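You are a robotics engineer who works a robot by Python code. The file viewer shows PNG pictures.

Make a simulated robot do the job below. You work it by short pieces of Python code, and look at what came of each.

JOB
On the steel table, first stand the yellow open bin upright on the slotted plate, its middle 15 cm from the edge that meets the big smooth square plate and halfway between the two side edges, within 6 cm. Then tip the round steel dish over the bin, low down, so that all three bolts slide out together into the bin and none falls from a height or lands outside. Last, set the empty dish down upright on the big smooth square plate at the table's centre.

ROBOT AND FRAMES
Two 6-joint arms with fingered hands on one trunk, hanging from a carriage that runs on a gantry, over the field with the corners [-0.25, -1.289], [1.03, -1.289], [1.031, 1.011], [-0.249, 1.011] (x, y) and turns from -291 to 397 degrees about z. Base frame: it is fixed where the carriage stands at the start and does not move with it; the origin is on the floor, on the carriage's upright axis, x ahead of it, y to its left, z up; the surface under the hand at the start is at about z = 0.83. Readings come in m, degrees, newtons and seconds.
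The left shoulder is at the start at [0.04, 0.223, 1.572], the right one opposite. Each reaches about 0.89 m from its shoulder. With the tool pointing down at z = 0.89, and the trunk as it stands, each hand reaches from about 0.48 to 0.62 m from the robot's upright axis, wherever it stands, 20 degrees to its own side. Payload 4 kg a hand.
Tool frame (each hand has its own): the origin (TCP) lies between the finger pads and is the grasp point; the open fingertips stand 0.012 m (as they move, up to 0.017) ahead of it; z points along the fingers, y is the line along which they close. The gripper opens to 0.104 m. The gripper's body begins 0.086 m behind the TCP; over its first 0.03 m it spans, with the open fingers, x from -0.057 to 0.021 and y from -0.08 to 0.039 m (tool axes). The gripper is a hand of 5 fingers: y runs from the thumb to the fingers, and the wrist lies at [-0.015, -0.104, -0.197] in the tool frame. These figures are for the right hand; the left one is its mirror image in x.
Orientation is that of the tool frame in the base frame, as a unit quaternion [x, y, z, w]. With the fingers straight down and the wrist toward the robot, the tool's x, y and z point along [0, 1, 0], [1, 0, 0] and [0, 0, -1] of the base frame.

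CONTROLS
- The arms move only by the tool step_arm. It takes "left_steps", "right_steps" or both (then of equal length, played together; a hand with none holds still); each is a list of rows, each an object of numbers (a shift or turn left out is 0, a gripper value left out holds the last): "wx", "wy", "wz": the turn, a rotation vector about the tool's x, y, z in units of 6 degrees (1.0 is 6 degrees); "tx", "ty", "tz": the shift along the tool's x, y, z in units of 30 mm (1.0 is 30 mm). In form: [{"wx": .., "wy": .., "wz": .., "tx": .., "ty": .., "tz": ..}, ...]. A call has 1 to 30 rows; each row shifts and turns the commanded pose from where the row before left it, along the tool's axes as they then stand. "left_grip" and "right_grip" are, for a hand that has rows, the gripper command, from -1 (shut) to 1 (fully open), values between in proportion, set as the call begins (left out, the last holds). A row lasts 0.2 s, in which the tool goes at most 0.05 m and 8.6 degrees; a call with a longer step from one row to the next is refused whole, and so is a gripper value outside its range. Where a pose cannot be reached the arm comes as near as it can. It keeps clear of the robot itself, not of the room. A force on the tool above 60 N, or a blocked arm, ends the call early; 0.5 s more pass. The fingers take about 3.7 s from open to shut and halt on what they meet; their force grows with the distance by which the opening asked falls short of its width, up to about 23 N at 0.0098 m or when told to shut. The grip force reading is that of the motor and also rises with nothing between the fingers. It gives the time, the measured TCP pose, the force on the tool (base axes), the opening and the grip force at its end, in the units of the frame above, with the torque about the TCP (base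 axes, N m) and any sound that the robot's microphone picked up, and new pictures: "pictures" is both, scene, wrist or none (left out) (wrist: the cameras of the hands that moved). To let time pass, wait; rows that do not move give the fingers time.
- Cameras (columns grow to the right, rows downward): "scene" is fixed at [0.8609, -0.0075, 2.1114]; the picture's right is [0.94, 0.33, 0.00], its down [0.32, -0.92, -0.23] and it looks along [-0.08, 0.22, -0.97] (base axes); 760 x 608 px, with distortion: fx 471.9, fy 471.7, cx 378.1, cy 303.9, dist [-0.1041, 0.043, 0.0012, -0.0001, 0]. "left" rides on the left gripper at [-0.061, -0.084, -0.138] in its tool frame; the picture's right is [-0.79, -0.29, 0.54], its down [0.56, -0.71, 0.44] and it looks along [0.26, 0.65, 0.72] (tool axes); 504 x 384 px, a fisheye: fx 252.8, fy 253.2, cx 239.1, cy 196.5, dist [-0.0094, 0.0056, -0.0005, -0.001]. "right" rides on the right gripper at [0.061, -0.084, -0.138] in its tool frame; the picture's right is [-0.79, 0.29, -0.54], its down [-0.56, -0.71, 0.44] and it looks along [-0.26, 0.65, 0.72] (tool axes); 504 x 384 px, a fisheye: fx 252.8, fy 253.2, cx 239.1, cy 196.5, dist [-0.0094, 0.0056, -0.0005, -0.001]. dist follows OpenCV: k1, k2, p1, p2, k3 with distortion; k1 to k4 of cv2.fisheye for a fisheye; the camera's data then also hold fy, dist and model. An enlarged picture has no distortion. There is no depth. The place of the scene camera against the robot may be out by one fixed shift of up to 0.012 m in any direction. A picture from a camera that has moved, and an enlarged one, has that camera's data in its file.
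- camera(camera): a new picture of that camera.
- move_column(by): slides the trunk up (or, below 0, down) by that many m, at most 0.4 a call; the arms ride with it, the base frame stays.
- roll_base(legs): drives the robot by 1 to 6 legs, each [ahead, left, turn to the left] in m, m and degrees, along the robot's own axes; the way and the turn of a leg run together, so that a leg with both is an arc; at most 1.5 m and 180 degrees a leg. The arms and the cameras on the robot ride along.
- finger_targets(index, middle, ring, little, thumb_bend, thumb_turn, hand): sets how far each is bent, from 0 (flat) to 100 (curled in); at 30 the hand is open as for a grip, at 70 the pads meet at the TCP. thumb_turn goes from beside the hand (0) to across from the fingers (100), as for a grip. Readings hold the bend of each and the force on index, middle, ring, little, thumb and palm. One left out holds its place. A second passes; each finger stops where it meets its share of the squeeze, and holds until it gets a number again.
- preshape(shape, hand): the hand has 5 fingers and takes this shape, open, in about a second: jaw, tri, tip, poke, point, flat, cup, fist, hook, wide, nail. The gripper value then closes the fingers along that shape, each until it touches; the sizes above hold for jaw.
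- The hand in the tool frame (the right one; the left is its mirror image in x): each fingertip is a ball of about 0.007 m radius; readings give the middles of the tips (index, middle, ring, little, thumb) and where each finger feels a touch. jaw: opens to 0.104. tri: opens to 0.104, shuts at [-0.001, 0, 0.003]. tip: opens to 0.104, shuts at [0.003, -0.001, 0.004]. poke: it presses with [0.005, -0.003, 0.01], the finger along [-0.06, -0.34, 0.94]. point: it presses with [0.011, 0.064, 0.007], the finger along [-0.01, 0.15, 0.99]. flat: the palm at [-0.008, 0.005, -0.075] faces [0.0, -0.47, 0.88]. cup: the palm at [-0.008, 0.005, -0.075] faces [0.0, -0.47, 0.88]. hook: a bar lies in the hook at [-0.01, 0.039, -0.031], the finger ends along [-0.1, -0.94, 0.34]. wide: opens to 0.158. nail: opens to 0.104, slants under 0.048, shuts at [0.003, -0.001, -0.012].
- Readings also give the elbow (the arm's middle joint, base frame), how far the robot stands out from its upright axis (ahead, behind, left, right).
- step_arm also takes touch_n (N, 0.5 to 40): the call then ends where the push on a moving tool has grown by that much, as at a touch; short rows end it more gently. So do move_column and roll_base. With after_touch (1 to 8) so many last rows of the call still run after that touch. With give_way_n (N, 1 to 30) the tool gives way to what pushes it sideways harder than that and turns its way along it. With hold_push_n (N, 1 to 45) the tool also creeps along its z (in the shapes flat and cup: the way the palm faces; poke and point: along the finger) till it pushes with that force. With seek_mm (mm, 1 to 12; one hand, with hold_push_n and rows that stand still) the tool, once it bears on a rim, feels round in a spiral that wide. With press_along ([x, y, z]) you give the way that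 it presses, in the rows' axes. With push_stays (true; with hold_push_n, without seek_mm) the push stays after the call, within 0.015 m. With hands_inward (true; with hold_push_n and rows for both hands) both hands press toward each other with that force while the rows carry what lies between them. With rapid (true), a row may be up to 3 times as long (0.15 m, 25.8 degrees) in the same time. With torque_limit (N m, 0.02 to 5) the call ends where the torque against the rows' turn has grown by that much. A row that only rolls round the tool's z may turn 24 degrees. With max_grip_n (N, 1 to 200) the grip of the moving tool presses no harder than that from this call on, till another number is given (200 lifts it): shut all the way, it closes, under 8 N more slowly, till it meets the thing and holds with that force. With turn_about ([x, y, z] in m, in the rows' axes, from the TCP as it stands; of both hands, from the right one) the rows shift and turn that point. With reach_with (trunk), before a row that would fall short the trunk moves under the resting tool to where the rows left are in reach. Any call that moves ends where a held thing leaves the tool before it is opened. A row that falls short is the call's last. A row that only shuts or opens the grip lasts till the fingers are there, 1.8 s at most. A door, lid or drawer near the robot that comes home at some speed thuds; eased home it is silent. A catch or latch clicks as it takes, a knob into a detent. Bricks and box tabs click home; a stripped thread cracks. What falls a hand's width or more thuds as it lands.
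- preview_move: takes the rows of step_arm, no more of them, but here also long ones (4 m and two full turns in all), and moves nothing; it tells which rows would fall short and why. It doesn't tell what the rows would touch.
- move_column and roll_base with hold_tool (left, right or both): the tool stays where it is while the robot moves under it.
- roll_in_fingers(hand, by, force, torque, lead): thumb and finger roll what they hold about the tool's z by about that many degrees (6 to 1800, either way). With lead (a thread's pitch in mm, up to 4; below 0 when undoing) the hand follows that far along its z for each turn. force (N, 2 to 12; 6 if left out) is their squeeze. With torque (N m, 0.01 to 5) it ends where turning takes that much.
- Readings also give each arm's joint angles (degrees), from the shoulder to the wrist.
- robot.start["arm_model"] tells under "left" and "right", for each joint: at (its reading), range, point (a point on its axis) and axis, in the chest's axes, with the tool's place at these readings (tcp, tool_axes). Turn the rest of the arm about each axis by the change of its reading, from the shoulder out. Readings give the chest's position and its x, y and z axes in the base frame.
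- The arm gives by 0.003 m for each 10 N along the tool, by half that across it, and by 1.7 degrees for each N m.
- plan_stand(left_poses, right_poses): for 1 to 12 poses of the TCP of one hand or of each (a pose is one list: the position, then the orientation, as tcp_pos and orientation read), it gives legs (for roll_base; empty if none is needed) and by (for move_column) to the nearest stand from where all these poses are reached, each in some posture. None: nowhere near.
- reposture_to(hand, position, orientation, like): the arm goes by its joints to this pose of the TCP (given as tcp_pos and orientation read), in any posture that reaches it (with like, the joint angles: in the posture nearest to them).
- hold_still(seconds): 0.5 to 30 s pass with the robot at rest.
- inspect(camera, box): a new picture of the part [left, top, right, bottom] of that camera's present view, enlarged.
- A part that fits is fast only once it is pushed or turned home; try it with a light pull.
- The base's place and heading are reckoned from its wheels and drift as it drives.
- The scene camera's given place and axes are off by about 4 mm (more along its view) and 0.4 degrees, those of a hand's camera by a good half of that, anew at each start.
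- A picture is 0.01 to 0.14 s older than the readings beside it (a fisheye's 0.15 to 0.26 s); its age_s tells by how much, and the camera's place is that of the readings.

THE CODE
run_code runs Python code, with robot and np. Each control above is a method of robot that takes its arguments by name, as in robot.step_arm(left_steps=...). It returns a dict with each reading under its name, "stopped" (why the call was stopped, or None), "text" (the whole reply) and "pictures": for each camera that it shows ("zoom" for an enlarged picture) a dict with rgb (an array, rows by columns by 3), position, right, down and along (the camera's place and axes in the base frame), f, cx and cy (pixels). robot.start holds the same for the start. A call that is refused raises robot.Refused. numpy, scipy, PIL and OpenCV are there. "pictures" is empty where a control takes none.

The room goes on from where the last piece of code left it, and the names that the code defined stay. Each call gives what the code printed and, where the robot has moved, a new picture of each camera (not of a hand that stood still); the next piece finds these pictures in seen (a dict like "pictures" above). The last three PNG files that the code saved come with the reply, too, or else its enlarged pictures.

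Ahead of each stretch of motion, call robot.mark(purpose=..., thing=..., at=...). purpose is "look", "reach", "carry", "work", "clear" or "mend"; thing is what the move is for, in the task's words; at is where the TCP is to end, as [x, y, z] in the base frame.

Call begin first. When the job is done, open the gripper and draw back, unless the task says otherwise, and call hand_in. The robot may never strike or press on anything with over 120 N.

Request:
begin()

```text
The code runs in /workdir/runs/start0.
clock: 0.0
left_tcp_pos: [0.3106, 0.3899, 0.9827]
left_orientation: [0.707, 0.707, -0.001, 0.0]
left_force: [0.5, -0.5, 0.3]
left_ft_torque: [0.0, 0.02, 0.02]
left_opening: 0.1036
left_gripper_force: 0.1
left_shape: jaw
left_bend: [30.0, 30.0, 30.0, 30.0, 30.0, 98.0]
left_finger forces: [0.0, 0.1, 0.0, 0.1, 0.0, 0.1]
left_fingertips: [[-0.0113, 0.0586, 0.0026], [0.01, 0.0587, 0.0042], [0.0307, 0.0591, 0.0], [0.055, 0.0548, -0.0178], [0.0002, -0.0587, 0.0017]]
left_joint angles: [-30.1, 24.2, 0.0, 105.1, 15.3, -37.1, 10.2]
left_elbow: [-0.0916, 0.3614, 1.2873]
right_tcp_pos: [0.5958, 0.0789, 0.9811]
right_orientation: [0.707, 0.707, -0.001, -0.001]
right_force: [-0.6, 0.2, -0.2]
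right_ft_torque: [-0.02, -0.02, 0.02]
right_opening: 0.1037
right_gripper_force: 0.0
right_shape: jaw
right_bend: [30.0, 30.0, 30.0, 30.0, 30.0, 98.0]
right_finger forces: [0.0, 0.1, 0.1, 0.1, 0.1, 0.0]
right_fingertips: [[0.011, 0.0575, 0.0033], [-0.0103, 0.0589, 0.0034], [-0.0298, 0.0587, 0.0004], [-0.0551, 0.0549, -0.0173], [-0.0004, -0.0594, 0.0029]]
right_joint angles: [45.2, -21.9, 0.0, 15.1, 135.6, 31.8, -136.9]
right_elbow: [0.2908, -0.0931, 1.3677]
trunk travel left (down, up): [-0.745, 0.055]
robot x, y, heading: [0.0028, 0.0048, -0.0]
stands out: [0.672, 0.158, 0.452, 0.295]
chest position: [-0.0001, 0.0, 1.5711]
chest axes: [[1.0, 0.0, 0.0], [0.0, 1.0, 0.0], [0.0, 0.0, 1.0]]
at 0 s; pictures: scene, right, left
```

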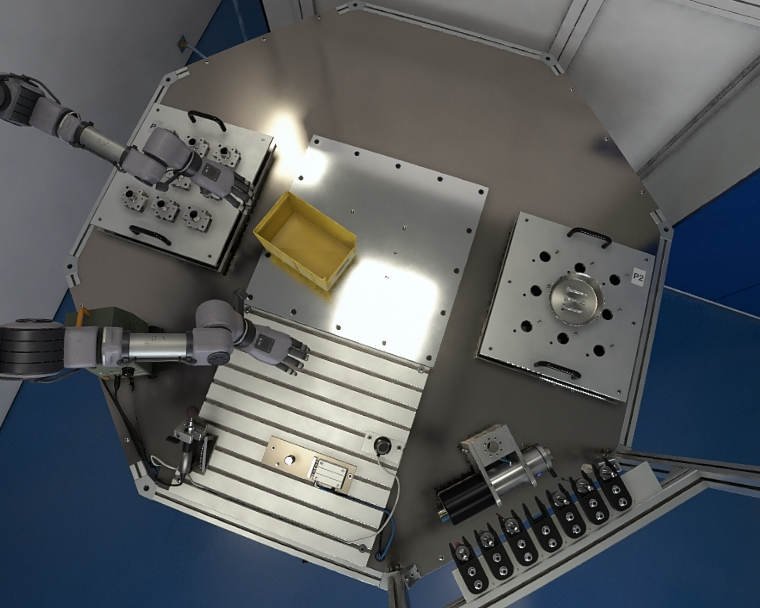

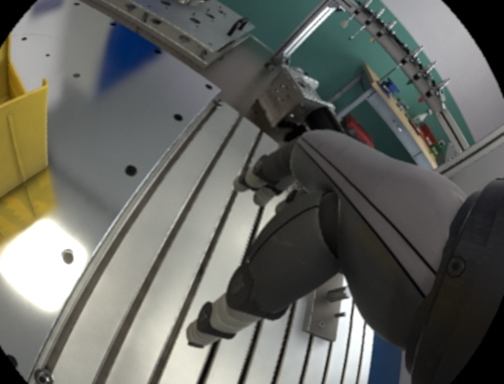

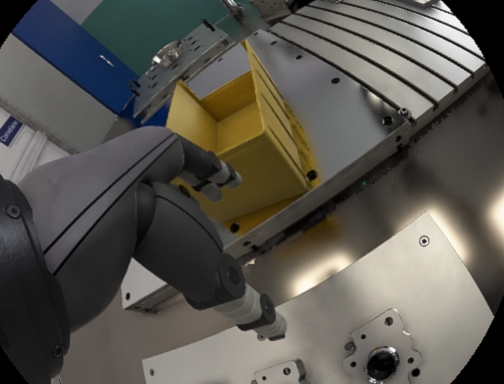

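```python
import json
from PIL import Image
s=robot.start
print(s.keys())
for k,v in s['pictures'].items():
    print(k,{a:(b if a!='rgb' else b.shape) for a,b in v.items()})
print(json.dumps(s['arm_model'],default=lambda x:np.array(x).tolist()))
def zoom(cam,box,name):
    r=robot.inspect(camera=cam,box=box)
    p=r['pictures']['zoom']
    Image.fromarray(p['rgb']).save(name+'.png')
    return p
zb=zoom('scene',[240,180,370,310],'zb')
zd=zoom('scene',[530,255,625,345],'zd')
zs=zoom('scene',[160,280,460,590],'zs')
print({a:(b if a!='rgb' else b.shape) for a,b in zb.items()})
```

```text
dict_keys(['stopped', 'text', 'clock', 'left_tcp_pos', 'left_orientation', 'left_force', 'left_ft_torque', 'left_opening', 'left_gripper_force', 'left_shape', 'left_bend', 'left_finger forces', 'left_fingertips', 'left_joint angles', 'left_elbow', 'right_tcp_pos', 'right_orientation', 'right_force', 'right_ft_torque', 'right_opening', 'right_gripper_force', 'right_shape', 'right_bend', 'right_finger forces', 'right_fingertips', 'right_joint angles', 'right_elbow', 'trunk travel left (down, up)', 'robot x, y, heading', 'stands out', 'chest position', 'chest axes', 'pictures', 'arm_model'])
scene {'position': array([ 0.8609, -0.0075,  2.1114]), 'right': array([0.945, 0.327, 0.   ]), 'down': array([ 0.318 , -0.919 , -0.2332]), 'along': array([-0.0762,  0.2203, -0.9724]), 'f': 471.9, 'cx': 378.1, 'cy': 303.9, 'fy': 471.7, 'dist': array([-1.041e-01,  4.300e-02,  1.200e-03, -1.000e-04,  0.000e+00]), 'model': 'radial', 'age_s': 0.034, 'rgb': (608, 760, 3)}
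right {'position': array([0.5116, 0.1429, 1.1196]), 'right': array([ 0.2877, -0.7891,  0.5428]), 'down': array([-0.7075, -0.5571, -0.4347]), 'along': array([ 0.6455, -0.259 , -0.7186]), 'f': 252.8, 'cx': 239.1, 'cy': 196.5, 'fy': 253.2, 'dist': array([-0.0094,  0.0056, -0.0005, -0.001 ]), 'model': 'fisheye', 'age_s': 0.228, 'rgb': (384, 504, 3)}
left {'position': array([0.2262, 0.328 , 1.118 ]), 'right': array([-0.2874, -0.7896, -0.5422]), 'down': array([-0.7061,  0.5571, -0.4371]), 'along': array([ 0.6471,  0.2572, -0.7176]), 'f': 252.8, 'cx': 239.1, 'cy': 196.5, 'fy': 253.2, 'dist': array([-0.0094,  0.0056, -0.0005, -0.001 ]), 'model': 'fisheye', 'age_s': 0.171, 'rgb': (384, 504, 3)}
{"left": {"at": [-30.1, 24.19, 0.0, 105.08, 15.31, -37.13, 10.17], "range": [[-66.0, 170.0], [-23.0, 147.0], [0.0, 0.0], [2.0, 144.0], [-164.0, 164.0], [-115.0, 115.0], [-172.0, 172.0]], "point": [[0.04, 0.1523, 0.0], [0.04, 0.223, 0.0], [-0.0072, 0.2653, -0.0815], [-0.0912, 0.364, -0.2867], [-0.0035, 0.3654, -0.3413], [0.2058, 0.4046, -0.3933], [0.2389, 0.4046, -0.4372]], "axis": [[0.0, -1.0, 0.0], [0.8652, 0.0, -0.5015], [0.0, 0.0, 0.0], [-0.2055, -0.9122, -0.3545], [-0.9544, 0.1066, 0.2789], [-0.141, -0.9843, -0.1063], [-0.6021, 0.0, 0.7985]], "slides": [false, false, false, false, false, false, false], "tcp": [0.3103, 0.3896, -0.5905], "tool_axes": [[0.0, 1.0, 0.0], [1.0, 0.0, 0.0003], [0.0003, 0.0, -1.0]]}, "right": {"at": [45.2, -21.86, 0.0, 15.07, 135.59, 31.79, -136.95], "range": [[-66.0, 170.0], [-23.0, 147.0], [0.0, 0.0], [2.0, 144.0], [-164.0, 164.0], [-115.0, 115.0], [-172.0, 172.0]], "point": [[0.04, -0.1524, 0.0], [0.04, -0.223, 0.0], [0.108, -0.1845, -0.0675], [0.2879, -0.0948, -0.2036], [0.3535, -0.0564, -0.2736], [0.4914, 0.0649, -0.3933], [0.5245, 0.0649, -0.4372]], "axis":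 [[0.0, -1.0, 0.0], [-0.7047, 0.0, -0.7095], [0.0, 0.0, 0.0], [0.2642, -0.9281, -0.2624], [0.819, 0.3596, -0.4471], [-0.5452, 0.7307, -0.4109], [0.6019, 0.0, -0.7986]], "slides": [false, false, false, false, false, false, false], "tcp": [0.5958, 0.0799, -0.5905], "tool_axes": [[0.0, 1.0, 0.0], [1.0, 0.0, 0.0001], [0.0001, 0.0, -1.0]]}}
{'position': array([ 0.8609, -0.0075,  2.1114]), 'right': array([0.945, 0.327, 0.   ]), 'down': array([ 0.318 , -0.919 , -0.2332]), 'along': array([-0.0762,  0.2203, -0.9724]), 'f': 2165.3, 'cx': 720.6, 'cy': 578.4, 'age_s': 0.034, 'rgb': (607, 760, 3)}
at 0 s; pictures: zb.png, zd.png, zs.png
```

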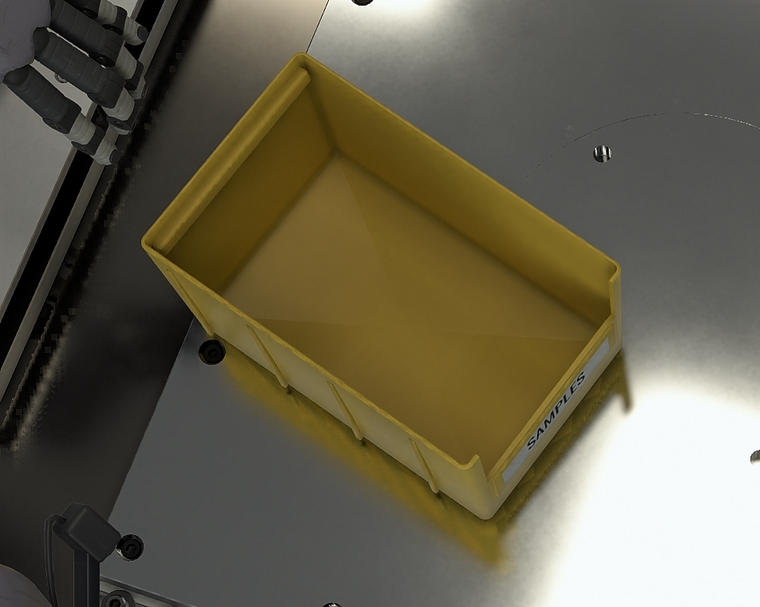

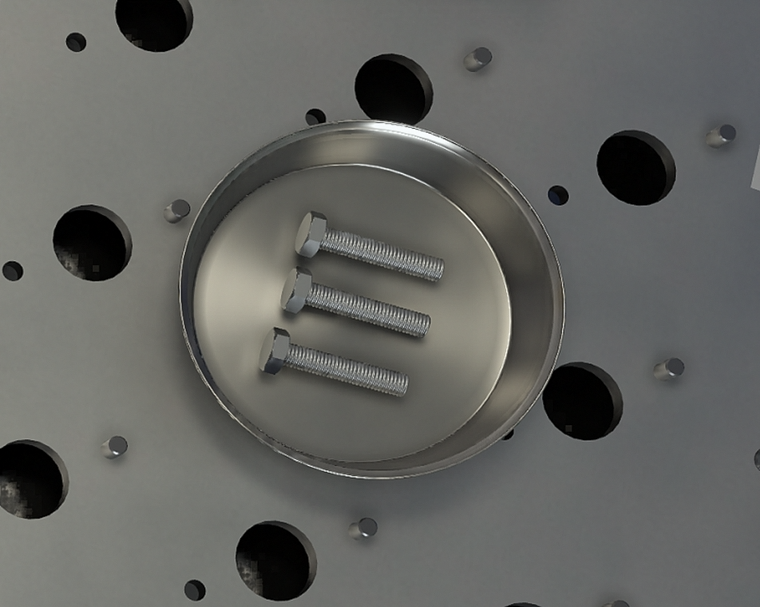

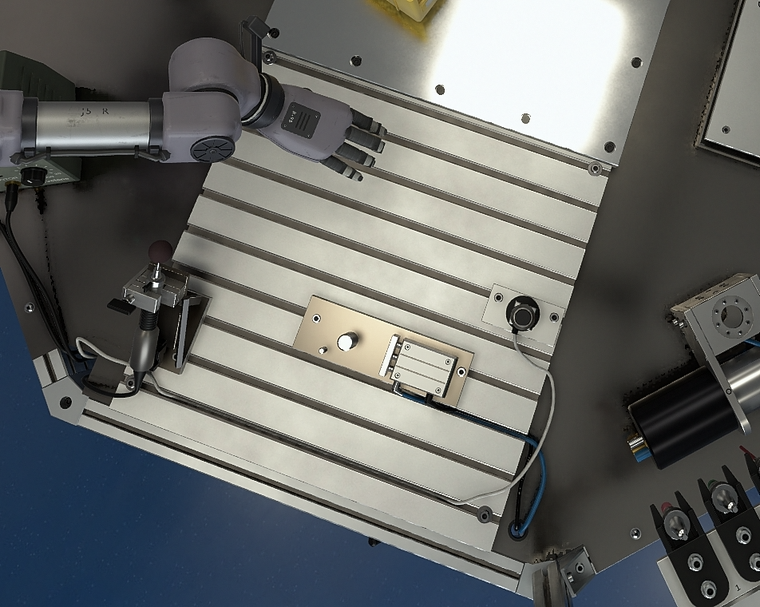

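```python
import cv2
from scipy.spatial.transform import Rotation as R
np.set_printoptions(precision=4,suppress=True)
def ray(p,u,v):
    fy=p.get('fy',p['f'])
    K=np.array([[p['f'],0,p['cx']],[0,fy,p['cy']],[0,0,1.]])
    pt=np.array([[[u,v]]],float)
    if p.get('model')=='fisheye':
        x,y=cv2.fisheye.undistortPoints(pt,K,np.array(p['dist']))[0,0]
    elif 'dist' in p:
        x,y=cv2.undistortPointsIter(pt,K,np.array(p['dist']),None,None,(3,100,1e-9))[0,0]
    else:
        x,y=(u-p['cx'])/p['f'],(v-p['cy'])/fy
    d=x*np.array(p['right'])+y*np.array(p['down'])+np.array(p['along'])
    return np.array(p['position']),d/np.linalg.norm(d)
def onz(p,u,v,z):
    o,d=ray(p,u,v); return o+d*(z-o[2])/d[2]
def proj(p,X):
    X=np.atleast_2d(X)-np.array(p['position'])
    c=np.stack([X@p['right'],X@p['down'],X@p['along']],1)
    fy=p.get('fy',p['f'])
    K=np.array([[p['f'],0,p['cx']],[0,fy,p['cy']],[0,0,1.]])
    if p.get('model')=='fisheye':
        r=np.hypot(c[:,0],c[:,1]); th=np.arctan2(r,c[:,2]); k=p['dist']
        td=th*(1+k[0]*th**2+k[1]*th**4+k[2]*th**6+k[3]*th**8)
        return np.stack([p['f']*td*c[:,0]/r+p['cx'],fy*td*c[:,1]/r+p['cy']],1)
    return cv2.projectPoints(c,np.zeros(3),np.zeros(3),K,np.array(p.get('dist',np.zeros(5))))[0][:,0]
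def tri(*obs):
    A=np.zeros((3,3));b=np.zeros(3);rs=[]
    for p,u,v in obs:
        o,d=ray(p,u,v);M=np.eye(3)-np.outer(d,d);A+=M;b+=M@o;rs.append((o,M))
    X=np.linalg.solve(A,b)
    return X,[round(float(np.linalg.norm(M@(X-o))),4) for o,M in rs]
P0=robot.start['pictures']
zl=zoom('left',[140,20,340,260],'zl')
zr=zoom('right',[0,0,260,280],'zr')
zl2=zoom('left',[120,10,240,110],'zl2')
```

```text
at 0 s; pictures: zl.png, zr.png, zl2.png
```

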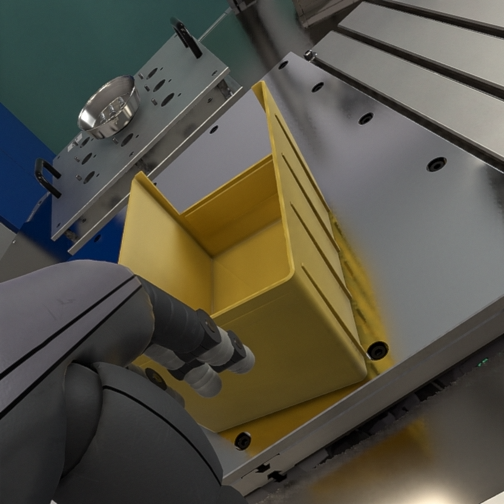

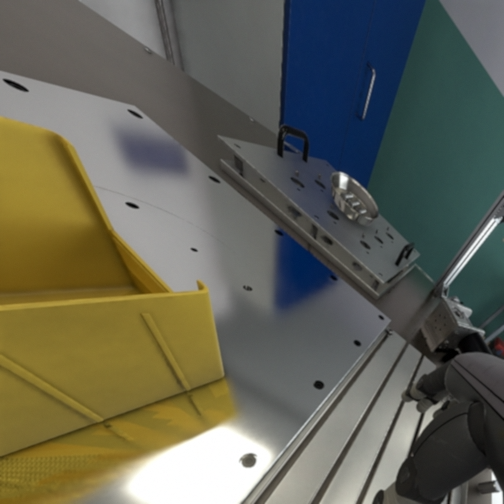

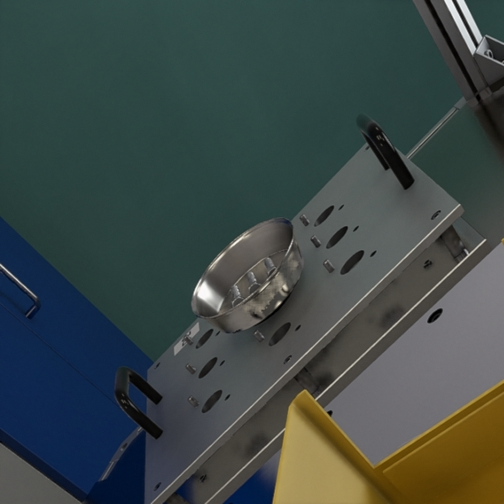

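```python
print('bin back near corner',tri((zb,143,243),(zl,294,275)))
print('bin front near top',tri((zb,474,460),(zl,258,84),(zr,203,285)))
print('bin front far top',tri((zb,618,266),(zl,138,174),(zr,66,140)))
print('bin front near bottom',tri((zb,488,519),(zr,223,378)))
print('plate bolt',tri((zb,211,352),(zl,377,351)))
print('plate bolt',tri((zb,130,547),(P0['left'],387,121)))
print('plate hole',tri((zs,356,61),(zl,436,164)))
print('plate hole',tri((zs,440,90),(zl,366,118),(P0['right'],131,171)))
print('plate hole',tri((zs,610,147),(zl,283,65),(zr,381,317)))
zr2=zoom('right',[130,0,260,80],'zr2')
zp=zoom('scene',[460,200,680,420],'zp')
zc=zoom('scene',[230,120,500,390],'zc')
```

```text
bin back near corner (array([0.4019, 0.331 , 0.9725]), [0.0034, 0.0034])
bin front near top (array([0.6222, 0.2731, 0.9739]), [0.0039, 0.0021, 0.0028])
bin front far top (array([0.6598, 0.4018, 0.9743]), [0.0012, 0.0014, 0.0018])
bin front near bottom (array([0.6173, 0.2689, 0.8575]), [0.0036, 0.0036])
plate bolt (array([0.4209, 0.3154, 0.8519]), [0.0048, 0.0048])
plate bolt (array([0.423 , 0.1851, 0.8498]), [0.0054, 0.0054])
plate hole (array([0.5522, 0.1849, 0.8506]), [0.0045, 0.0045])
plate hole (array([0.6825, 0.1865, 0.8518]), [0.0062, 0.0026, 0.0037])
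plate hole (array([0.9406, 0.1873, 0.8514]), [0.0051, 0.0023, 0.0029])
at 0 s; pictures: zr2.png, zp.png, zc.png
```

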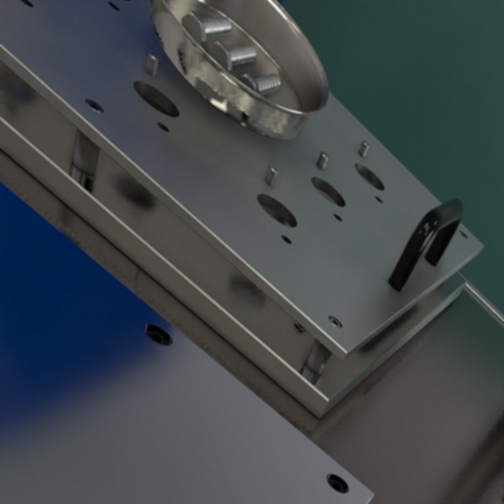

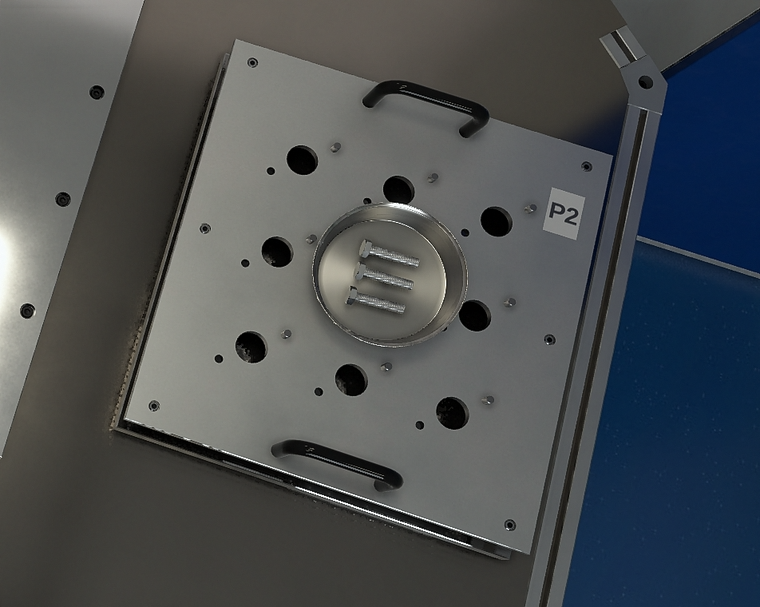

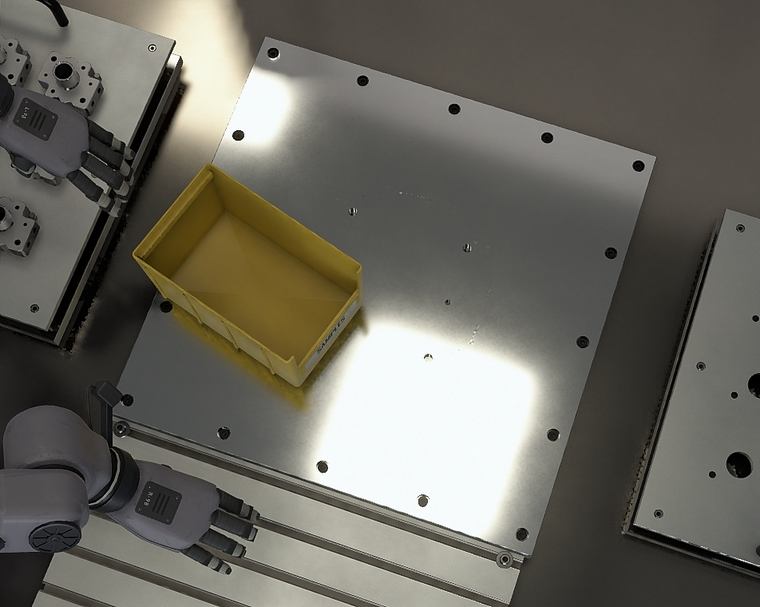

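```python
from scipy.optimize import least_squares
Ls,Rs,Ss=P0['left'],P0['right'],P0['scene']
obs={
'h00':[('s',zc,127.5,400.5),('s',zb,130,547),('l',Ls,387,121)],
'h10':[('s',zc,223,433.5),('l',zl,436,164),('r',Rs,68,257),('r',zr,249,460)][:2],
'h20':[('s',zc,322,467),('l',zl,366,118),('r',Rs,131,171),('r',zr,318.5,384.5)][:2],
'h30':[('s',zc,423,501),('l',zl,317.5,87.5)],
'h40':[('s',zc,522,534),('l',zl,283,65),('r',zr,381,317),('r',zr2,337,483)],
'h41':[('s',zc,553,435),('r',zr2,158,335),('l',zl,214,129.5),('l',zl2,435,316)],
'h01':[('s',zb,211,352),('l',zl,377,351)],
'bBN':[('s',zb,143,243),('l',zl,294,275)],
'bFN':[('s',zb,474,460),('l',zl,258,84),('r',zr,203,285)],
'bFF':[('s',zb,618,266),('l',zl,138,174),('r',zr,66,140)],
'pscrew0':[('s',zp,154,406),('r',zr2,335,322),('l',zl2,436,215)],
'pscrew1':[('s',zp,205,229),('r',zr2,94,106),('l',zl2,288,359)],
'phole0':[('s',zp,251,347),('r',zr2,277,210),('l',zl2,352,262)],
'phole1':[('s',zp,277,252),('r',zr2,156,98),('l',zl2,279.5,334)],
'phole2':[('s',zp,351,380),('r',zr2,328,192),('l',zl2,337,237)],
'phole3':[('s',zp,452,413),('r',zr2,369,176),('l',zl2,324,215)],
'phole4':[('s',zp,302,160),('l',zl2,211,401)],
}
for k,o in obs.items(): print(k,tri(*[x[1:] for x in o]))
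for u,v in [(68,257),(131,171),(178,118),(209,86)]: print(onz(Rs,u,v,0.85))
for u,v in [(249,460),(318.5,384.5),(358,343),(381,317)]: print(onz(zr,u,v,0.85))
```

```text
h00 (array([0.4224, 0.1834, 0.8495]), [0.0036, 0.0036, 0.0071])
h10 (array([0.5521, 0.1844, 0.8505]), [0.0051, 0.0051])
h20 (array([0.6827, 0.1845, 0.8508]), [0.0045, 0.0045])
h30 (array([0.814 , 0.1851, 0.85  ]), [0.0042, 0.0042])
h40 (array([0.9403, 0.1878, 0.8517]), [0.0059, 0.0018, 0.0023, 0.0018])
h41 (array([0.9393, 0.3176, 0.8515]), [0.0055, 0.0017, 0.002, 0.0021])
h01 (array([0.4209, 0.3154, 0.8519]), [0.0048, 0.0048])
bBN (array([0.4019, 0.331 , 0.9725]), [0.0034, 0.0034])
bFN (array([0.6222, 0.2731, 0.9739]), [0.0039, 0.0021, 0.0028])
bFF (array([0.6598, 0.4018, 0.9743]), [0.0012, 0.0014, 0.0018])
pscrew0 (array([1.0883, 0.2622, 0.862 ]), [0.0043, 0.0019, 0.0025])
pscrew1 (array([1.087 , 0.4576, 0.8624]), [0.0037, 0.0015, 0.0024])
phole0 (array([1.1648, 0.3523, 0.8627]), [0.004, 0.0016, 0.0026])
phole1 (array([1.1643, 0.458 , 0.8628]), [0.0038, 0.0015, 0.0027])
phole2 (array([1.2693, 0.3523, 0.8623]), [0.0037, 0.0012, 0.0026])
phole3 (array([1.3731, 0.3523, 0.8629]), [0.0034, 0.0012, 0.0022])
phole4 (array([1.1639, 0.5639, 0.8621]), [0.0031, 0.0031])
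[0.5534 0.1911 0.85  ]
[0.6844 0.1906 0.85  ]
[0.8147 0.19   0.85  ]
[0.946  0.1908 0.85  ]
[0.554  0.1914 0.85  ]
[0.6849 0.1913 0.85  ]
[0.8175 0.1894 0.85  ]
[0.9441 0.1904 0.85  ]
at 0 s; pictures: none, as the robot has not moved
```

```python
obs['h10']+= [('r',zr,249,460)]; obs['h20']+=[('r',zr,318.5,384.5)]; obs['h30']+=[('r',zr,358,343)]
def corr(p,x):
    q=dict(p);Rm=R.from_rotvec(x[3:]).as_matrix()
    q['position']=np.array(p['position'])+x[:3]
    for k in('right','down','along'): q[k]=Rm@np.array(p[k])
    return q
names=list(obs)
X0=np.array([tri(*[x[1:] for x in obs[k]])[0] for k in names])
ci={'s':0,'l':1,'r':2}
def res(x):
    C=x[:18].reshape(3,6);X=x[18:].reshape(-1,3);r=[]
    for k,Xk in zip(names,X):
        for c,p,u,v in obs[k]:
            r+=list((proj(corr(p,C[ci[c]]),Xk)[0]-[u,v])/(3 if k[0]=='b' else 1))
    r+=list(C[0,:3]/0.008)+list(C[0,3:]/np.radians(.3))
    for i in(1,2): r+=list(C[i,:3]/0.002)+list(C[i,3:]/np.radians(.2))
    hz=[X[i,2] for i,k in enumerate(names) if k[0]=='h']
    r+=list((np.array(hz)-np.mean(hz))/0.0005)
    return np.array(r)
sol=least_squares(res,np.r_[np.zeros(18),X0.ravel()],x_scale=0.01)
C=sol.x[:18].reshape(3,6);print(C[:,:3],np.degrees(C[:,3:]),sol.cost)
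for k,Xk in zip(names,sol.x[18:].reshape(-1,3)):print(k,Xk)
CS=C[0]
S=lambda p:corr(p,CS)
```

```text
[[ 0.0016  0.0023 -0.0036]
 [-0.0002  0.0009  0.0002]
 [ 0.0001 -0.001   0.    ]] [[ 0.2789 -0.054  -0.1991]
 [ 0.0087  0.024  -0.0263]
 [-0.0744 -0.0081  0.1421]] 6.525647785559762
h00 [0.4249 0.1901 0.8501]
h10 [0.554  0.1897 0.8502]
h20 [0.6849 0.1893 0.8502]
h30 [0.8164 0.1893 0.8501]
h40 [0.9431 0.1897 0.8502]
h41 [0.9428 0.3202 0.8501]
h01 [0.424  0.3206 0.8501]
bBN [0.4057 0.336  0.9708]
bFN [0.6255 0.2771 0.9721]
bFF [0.6641 0.4075 0.9716]
pscrew0 [1.0914 0.2649 0.8611]
pscrew1 [1.0915 0.4615 0.8609]
phole0 [1.1685 0.3553 0.8616]
phole1 [1.1687 0.4618 0.8615]
phole2 [1.2729 0.3551 0.8614]
phole3 [1.3765 0.3551 0.8622]
phole4 [1.1687 0.5683 0.8615]
at 0 s; pictures: none, as the robot has not moved
```

```python
Lc=lambda p:corr(p,C[1]); Rc=lambda p:corr(p,C[2])
print('plate corners',[onz(S(zc),u,v,0.85) for u,v in [(267,37),(657,156),(531,556),(108,413)]])
print('slot screw0',tri((S(zc),121,429),(Lc(Ls),406,112),(Rc(Rs),45,377)))
print('slot screw1',tri((S(zc),505,559),(Lc(zl),310,55),(Rc(zr),389,331)))
for z in(0.83,0.85):
  print('slotted',[onz(S(zs),u,v,z) for u,v in [(611,171),(496,550),(200,192),(176,254),(262,62)]])
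print('fixture',[onz(S(zs),u,v,0.86) for u,v in [(313,295),(474,352),(293,346),(494,284),(565,305),(481,320),(521,312)]])
print('ball',onz(S(zs),160,250,0.95),onz(S(zs),160,250,1.05))
print('bin top',[onz(S(zb),u,v,0.9715) for u,v in [(141,243),(302,52),(620,266),(472,468)]])
print('bin bottom',[onz(S(zb),u,v,0.85) for u,v in [(488,520),(623,349),(214,338),(337,150)]])
zd6=zoom('scene',[540,265,615,335],'zd6')
zl3=zoom('left',[148,33,192,77],'zl3')
zr3=zoom('right',[130,0,200,30],'zr3')
```

```text
plate corners [array([0.4083, 0.7276, 0.85  ]), array([0.9624, 0.7289, 0.85  ]), array([0.9614, 0.168 , 0.85  ]), array([0.4088, 0.1668, 0.85  ])]
slot screw0 (array([0.4277, 0.1537, 0.8383]), [0.0009, 0.0021, 0.0012])
slot screw1 (array([0.933 , 0.1549, 0.8402]), [0.0008, 0.002, 0.0013])
slotted [array([0.9564, 0.1606, 0.83  ]), array([ 0.9616, -0.3593,  0.83  ]), array([ 0.4082, -0.0587,  0.83  ]), array([ 0.4111, -0.1491,  0.83  ]), array([0.4181, 0.1464, 0.83  ])]
slotted [array([0.955, 0.158, 0.85 ]), array([ 0.9601, -0.3538,  0.85  ]), array([ 0.4153, -0.0579,  0.85  ]), array([ 0.4182, -0.1469,  0.85  ]), array([0.4251, 0.144 , 0.85  ])]
fixture [array([ 0.6204, -0.1352,  0.86  ]), array([ 0.8525, -0.1337,  0.86  ]), array([ 0.6197, -0.2052,  0.86  ]), array([ 0.8489, -0.0418,  0.86  ]), array([ 0.9492, -0.0366,  0.86  ]), array([ 0.8477, -0.0919,  0.86  ]), array([ 0.8956, -0.0646,  0.86  ])]
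ball [ 0.4321 -0.1376  0.95  ] [ 0.4693 -0.1262  1.05  ]
bin top [array([0.405 , 0.3362, 0.9715]), array([0.4474, 0.4747, 0.9715]), array([0.6638, 0.4104, 0.9715]), array([0.6266, 0.2731, 0.9715])]
bin bottom [array([0.6219, 0.2754, 0.85  ]), array([0.6624, 0.4042, 0.85  ]), array([0.4225, 0.3295, 0.85  ]), array([0.4485, 0.4705, 0.85  ])]
at 0 s; pictures: zd6.png, zl3.png, zr3.png
```

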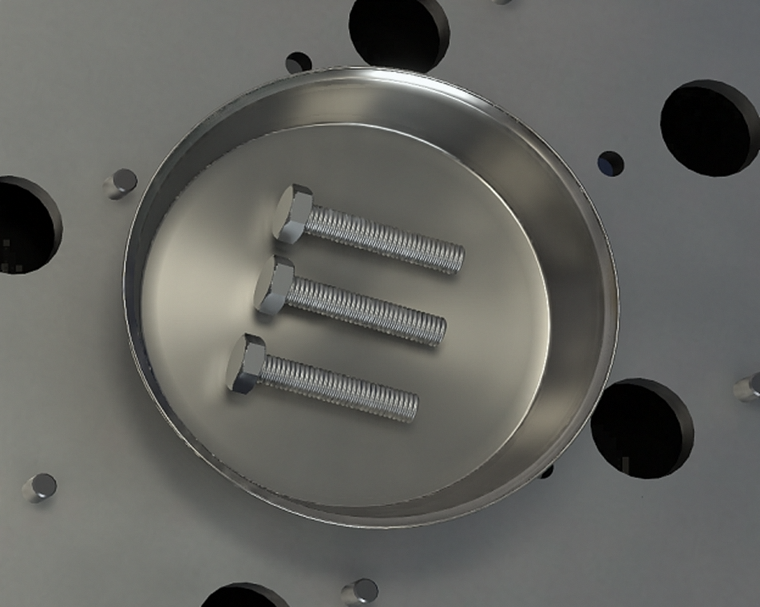

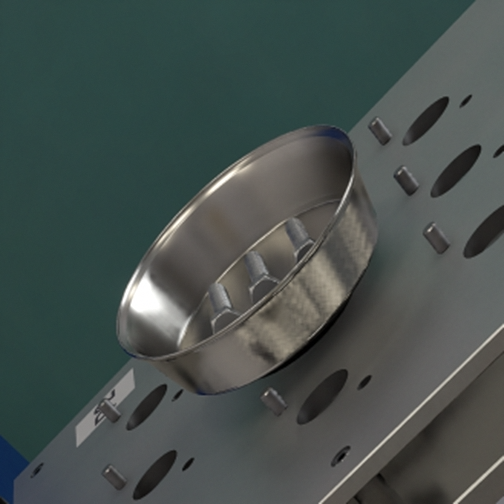

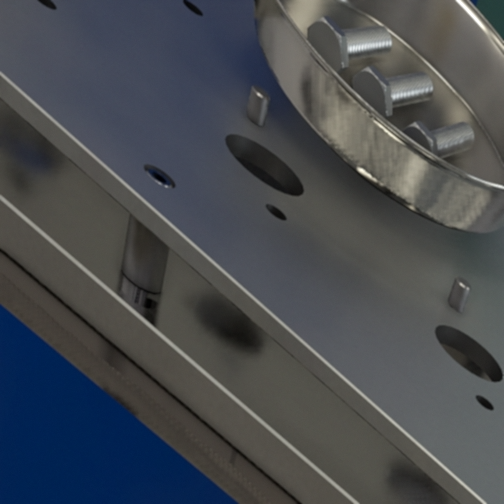

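```python
zr4=zoom('right',[150,0,210,20],'zr4')
def fitcirc(sets,x0):
    def f(x):
        r=[]
        for p,pts in sets:
            a=np.linspace(0,2*np.pi,1440)
            P=proj(p,np.c_[x[0]+x[3]*np.cos(a),x[1]+x[3]*np.sin(a),np.full_like(a,x[2])])
            for q in pts:
                d=P-np.array(q);i=np.argmin((d**2).sum(1));t=P[(i+1)%1439]-P[i-1];t/=np.linalg.norm(t)
                r.append(d[i,0]*t[1]-d[i,1]*t[0])
        return r
    s=least_squares(f,x0,x_scale=0.01,diff_step=1e-5);return s.x,np.round(s.fun,1)
rim=fitcirc([(S(zd6),[(122,290),(365,66),(620,310),(385,529),(200,459),(550,462),(545,135),(200,122)]),
 (Lc(zl3),[(117,330),(325,125),(357,160),(150,360),(220,176),(270,297)])],[1.27,.46,.92,.075]);print(rim)
fl=fitcirc([(S(zd6),[(142,305),(340,124),(550,325),(355,507),(480,177),(500,452),(210,170)]),
 (Lc(zl3),[(338,200),(179,345),(250,247),(290,217)])],[1.27,.46,.88,.065]);print(fl)
ob=fitcirc([(S(zd6),[(142,305),(340,124),(550,325),(355,507),(480,177),(500,452),(210,170)]),
 (Lc(zl3),[(379,230),(200,394),(310,338),(250,383),(355,285)])],[1.27,.46,.88,.065]);print(ob)
for u,v in[(275,215),(465,260),(257,287),(447,333),(228,365),(418,410)]:print(onz(S(zd6),u,v,fl[0][2]+.008))
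print('pin',tri((S(zd6),125,181),(Lc(zl3),268,393),(Rc(zr3),259,90)))
zl4=zoom('left',[165,50,190,75],'zl4')
```

```text
(array([1.2692, 0.4597, 0.9067, 0.0764]), array([  2.7,  -6. ,   3.5,  -5.4,   5.7, -10.4,   8.5,  -9.6,  13.1,
        -1.5,  13.8,  -4.8,  21.2,  21.7]))
(array([1.2715, 0.4602, 0.8847, 0.0631]), array([  7.1,  -3. ,   1.3,   0.2,   3.3,  -1.9,  -6. , -11.8,   6.6,
         6.7,   1.1]))
(array([1.2762, 0.4646, 0.8705, 0.0639]), array([ 5.8, -0.5,  2.2, -2.6,  5.7, -3.1, -4.9,  2.9, -6.3,  0.2, -7.8,
        3. ]))
[1.2396 0.4804 0.8927]
[1.2999 0.4854 0.8927]
[1.2397 0.4555 0.8927]
[1.2998 0.4603 0.8927]
[1.237  0.4279 0.8927]
[1.2967 0.433  0.8927]
pin (array([1.1976, 0.4844, 0.8712]), [0.0002, 0.0007, 0.0008])
at 0 s; pictures: zr4.png, zl4.png
```

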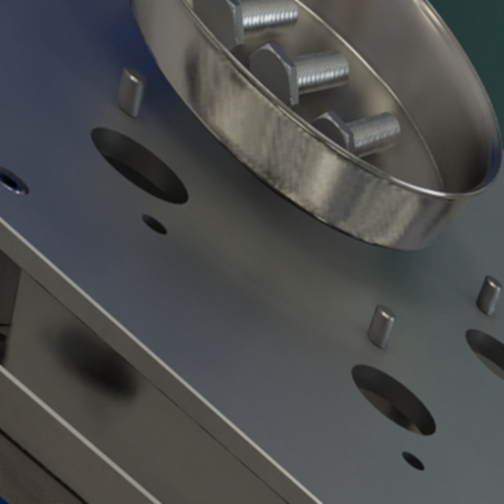

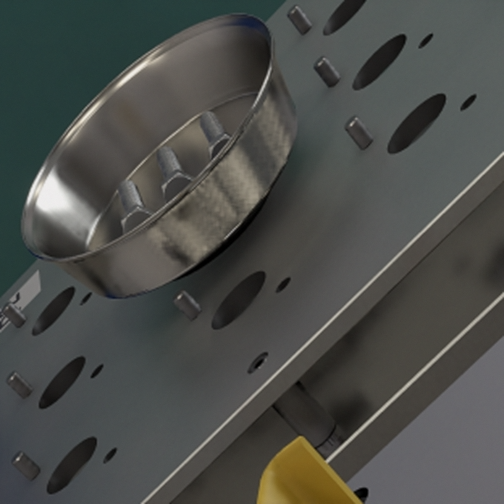

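```python
def circ(c,r,tilt,n=1440):
    a=np.linspace(0,2*np.pi,n);return np.array(c)+R.from_rotvec([tilt[0],tilt[1],0]).apply(np.c_[r*np.cos(a),r*np.sin(a),0*a])
def cres(X,sets):
    r=[]
    for p,pts in sets:
        P=proj(p,X)
        for q in pts:
            d=P-np.array(q);i=np.argmin((d**2).sum(1))%1439;t=P[i+1]-P[i];t/=np.linalg.norm(t)
            r.append(d[i,0]*t[1]-d[i,1]*t[0])
    return r
rimsets=[(S(zd6),[(122,290),(365,66),(620,310),(385,529),(200,459),(550,462),(545,135),(200,122)]),
 (Lc(zl3),[(117,330),(325,125),(357,160),(150,360),(220,176),(270,297)]),
 (Rc(zr4),[(450,197),(300,130),(200,50),(500,150),(440,20)])]
flsets=[(S(zd6),[(142,305),(340,124),(550,325),(355,507),(480,177),(500,452),(210,170)]),
 (Lc(zl3),[(338,200),(179,345),(250,247),(290,217)]),(Rc(zr4),[(441,185),(400,100),(340,36)])]
obsets=[(Lc(zl3),[(379,230),(200,394),(310,338),(250,383),(355,285)]),(Rc(zr4),[(410,250),(300,209),(220,145)])]
def f(x):
    n=R.from_rotvec([x[4],x[5],0]).apply([0,0,1])
    return cres(circ(x[:3],x[3],x[4:6]),rimsets)+cres(circ(x[:3]-n*x[6],x[7],x[4:6]),flsets)+cres(circ(x[:3]-n*x[8],x[7]+.001,x[4:6]),obsets)
s=least_squares(f,[1.27,.46,.905,.075,.05,-.05,.03,.063,.033],x_scale=.01,diff_step=1e-5);print(s.x,np.round(s.fun,1))
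D=s.x;Dn=R.from_rotvec([D[4],D[5],0]).apply([0,0,1]);print(Dn,np.degrees(np.arccos(Dn[2])))
print('lowest',circ(D[:3]-Dn*D[8],D[7],D[4:6])[:,2].min())
```

```text
[ 1.2686  0.4591  0.9067  0.0736  0.0815 -0.1447  0.0281  0.062   0.0276] [-1.7  0.8 -0.3  0.6  0.1 -2.9  4.  -0.7  0.9  2.3 -0.9 -3.  -1.  -5.
 -1.9  0.2  9.9  0.3 -1.9 -0.8  1.3 -2.9  0.8 -0.4  1.5 -1.8  0.4  1.3
 -0.4  0.7 -0.3  1.  -1.4  1.7 -0.4 -3.1 -0.6 -2.3  3.3  0.3  0.9]
[-0.1441 -0.0811  0.9862] 9.515387825262025
lowest 0.8691963208895578
at 0 s; pictures: none, as the robot has not moved
```

```python
def overlay(p,curves,name=None,scale=2,gamma=1.0):
    im=cv2.resize((255*(p['rgb']/255.)**gamma).astype(np.uint8),None,fx=scale,fy=scale,interpolation=cv2.INTER_CUBIC)
    for X,col in curves:
        for u,v in proj(p,X): 
            if abs(u)<5000 and abs(v)<5000: cv2.circle(im,(int((u+.5)*scale),int((v+.5)*scale)),1,col,-1)
    if name: Image.fromarray(im).save(name+'.png')
    return im
cur=[(circ(D[:3],D[3],D[4:6],90),(255,0,0)),(circ(D[:3]-Dn*D[6],D[7],D[4:6],90),(0,255,0)),(circ([1.273,.4618,.8615],.016,[0,0],30),(0,255,255)),(np.array([[1.302,.4844,z] for z in np.linspace(.8615,.873,6)]),(255,255,0))]
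overlay(Lc(zl4),cur,'o1',2,.6);overlay(Rc(zr4),cur,'o2',2,.6);overlay(S(zd6),cur,'o3',1.5,.7);
```

```text
at 0 s; pictures: o1.png, o2.png, o3.png
```

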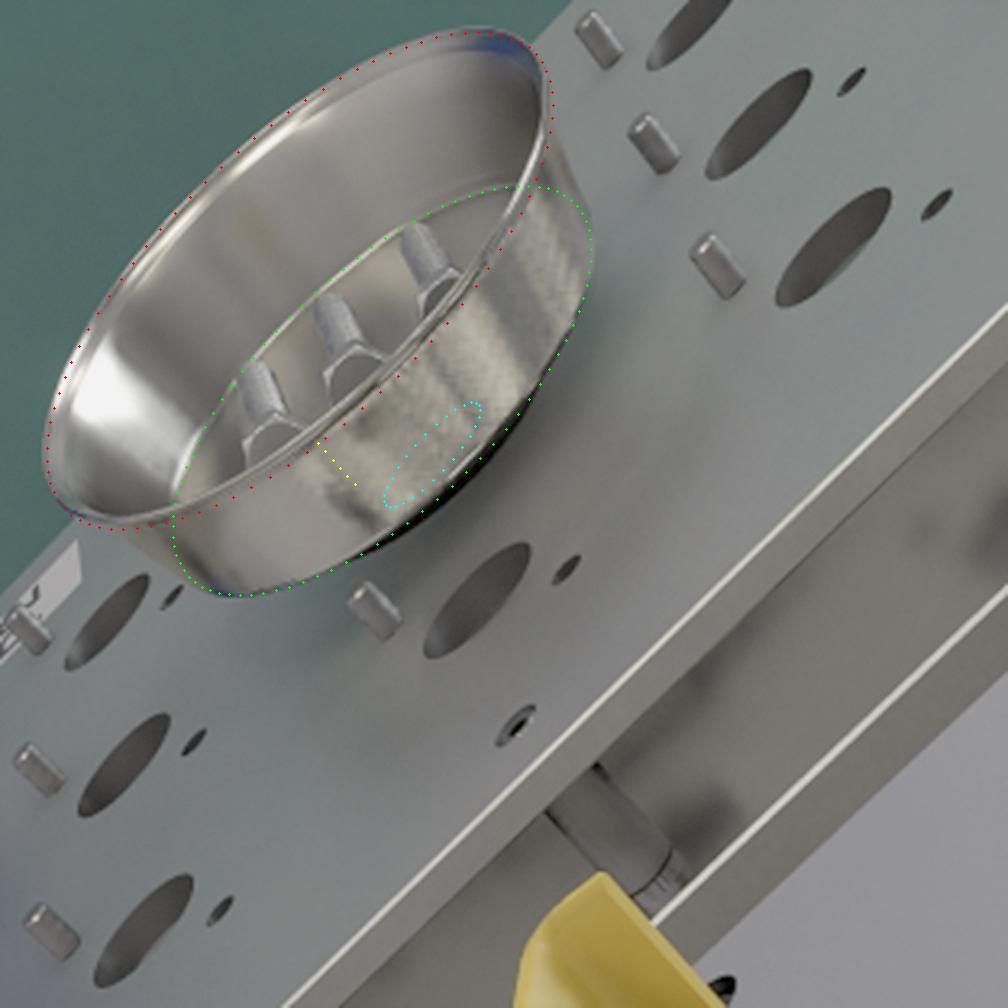

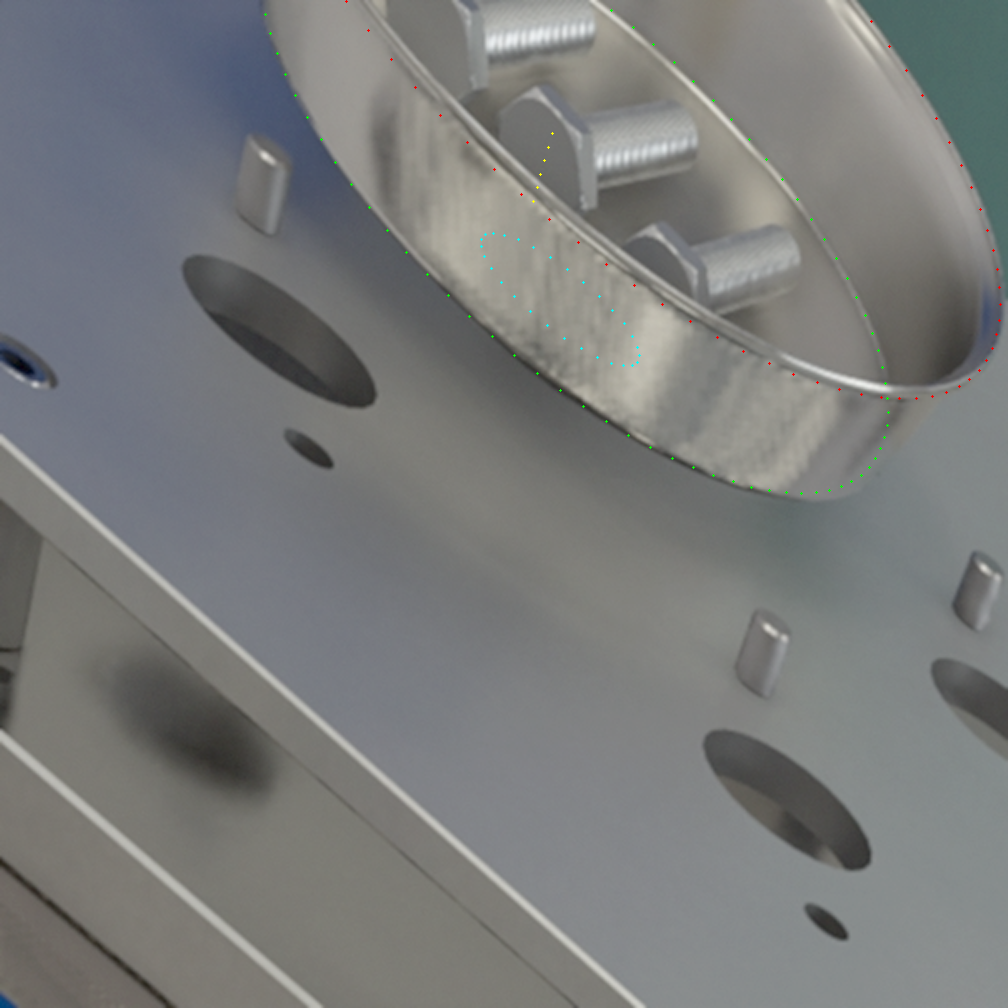

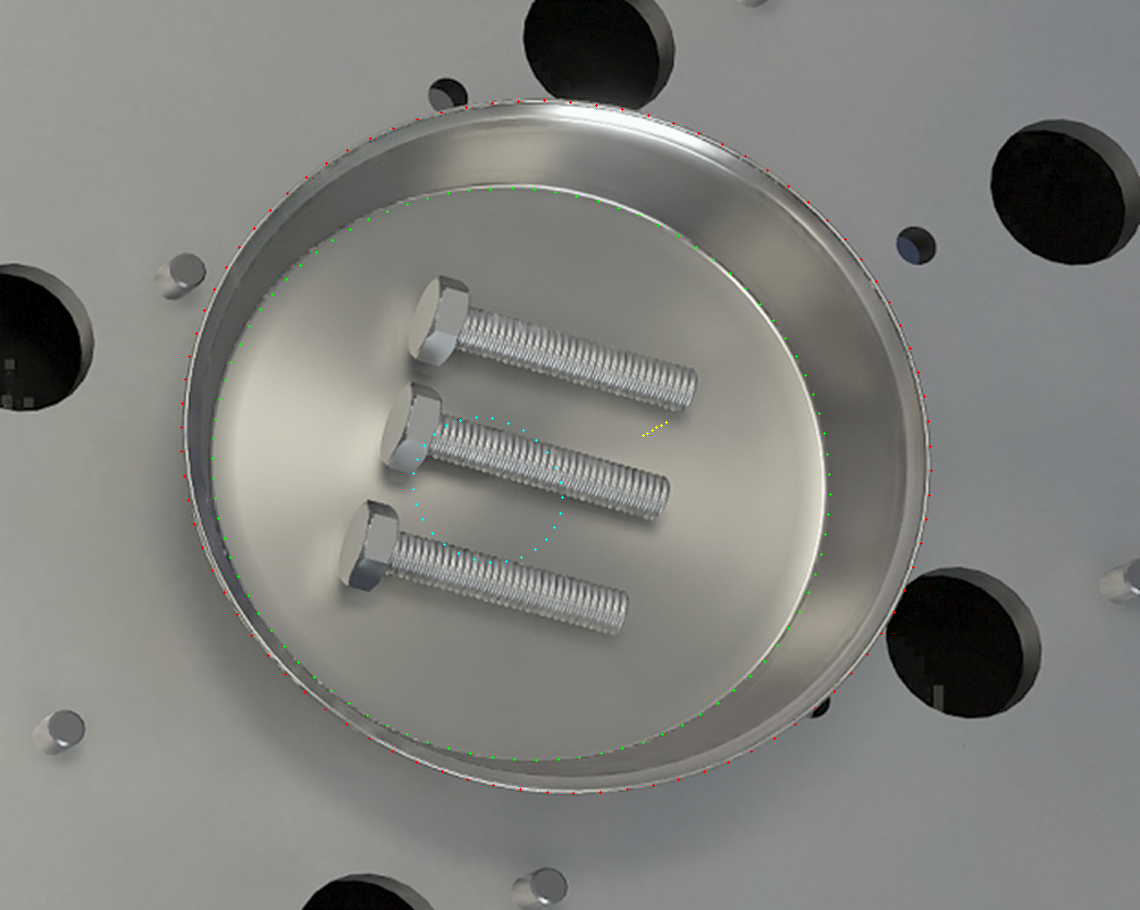

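```python
zh=zoom('scene',[180,280,320,390],'zh')
zh2=zoom('right',[160,110,420,370],'zh2')
zh3=zoom('scene',[100,110,270,230],'zh3')
```

```text
at 0 s; pictures: zh.png, zh2.png, zh3.png
```

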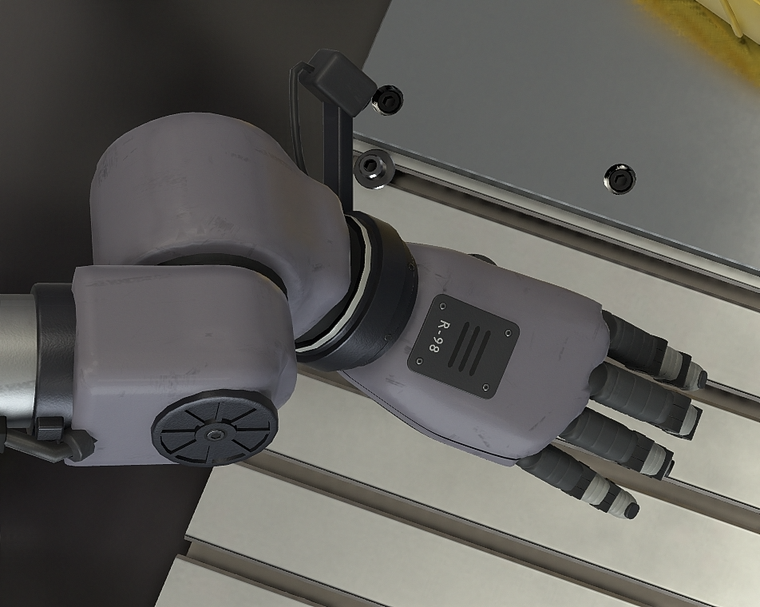

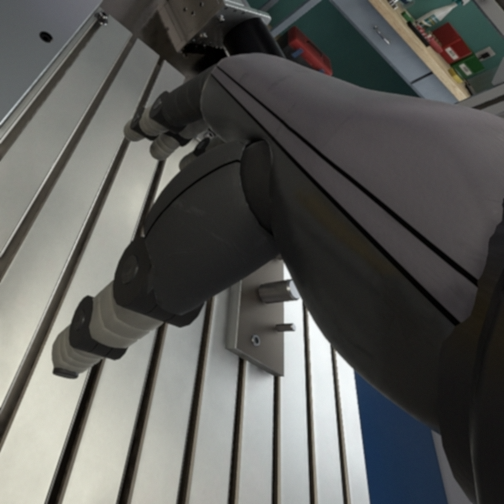

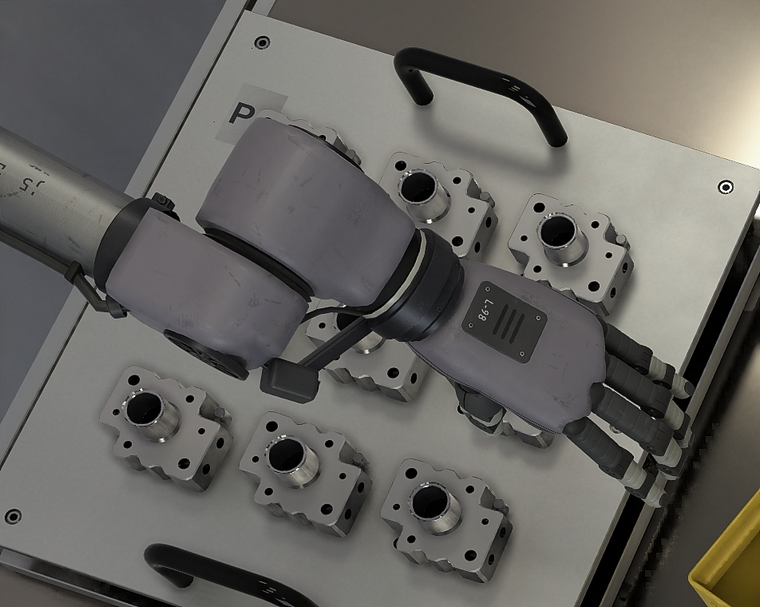

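```python
zo=zoom('scene',[380,400,720,608],'zo')
zo2=zoom('right',[240,0,480,180],'zo2')
zo3=zoom('scene',[40,290,240,500],'zo3')
```

```text
at 0 s; pictures: zo.png, zo2.png, zo3.png
```

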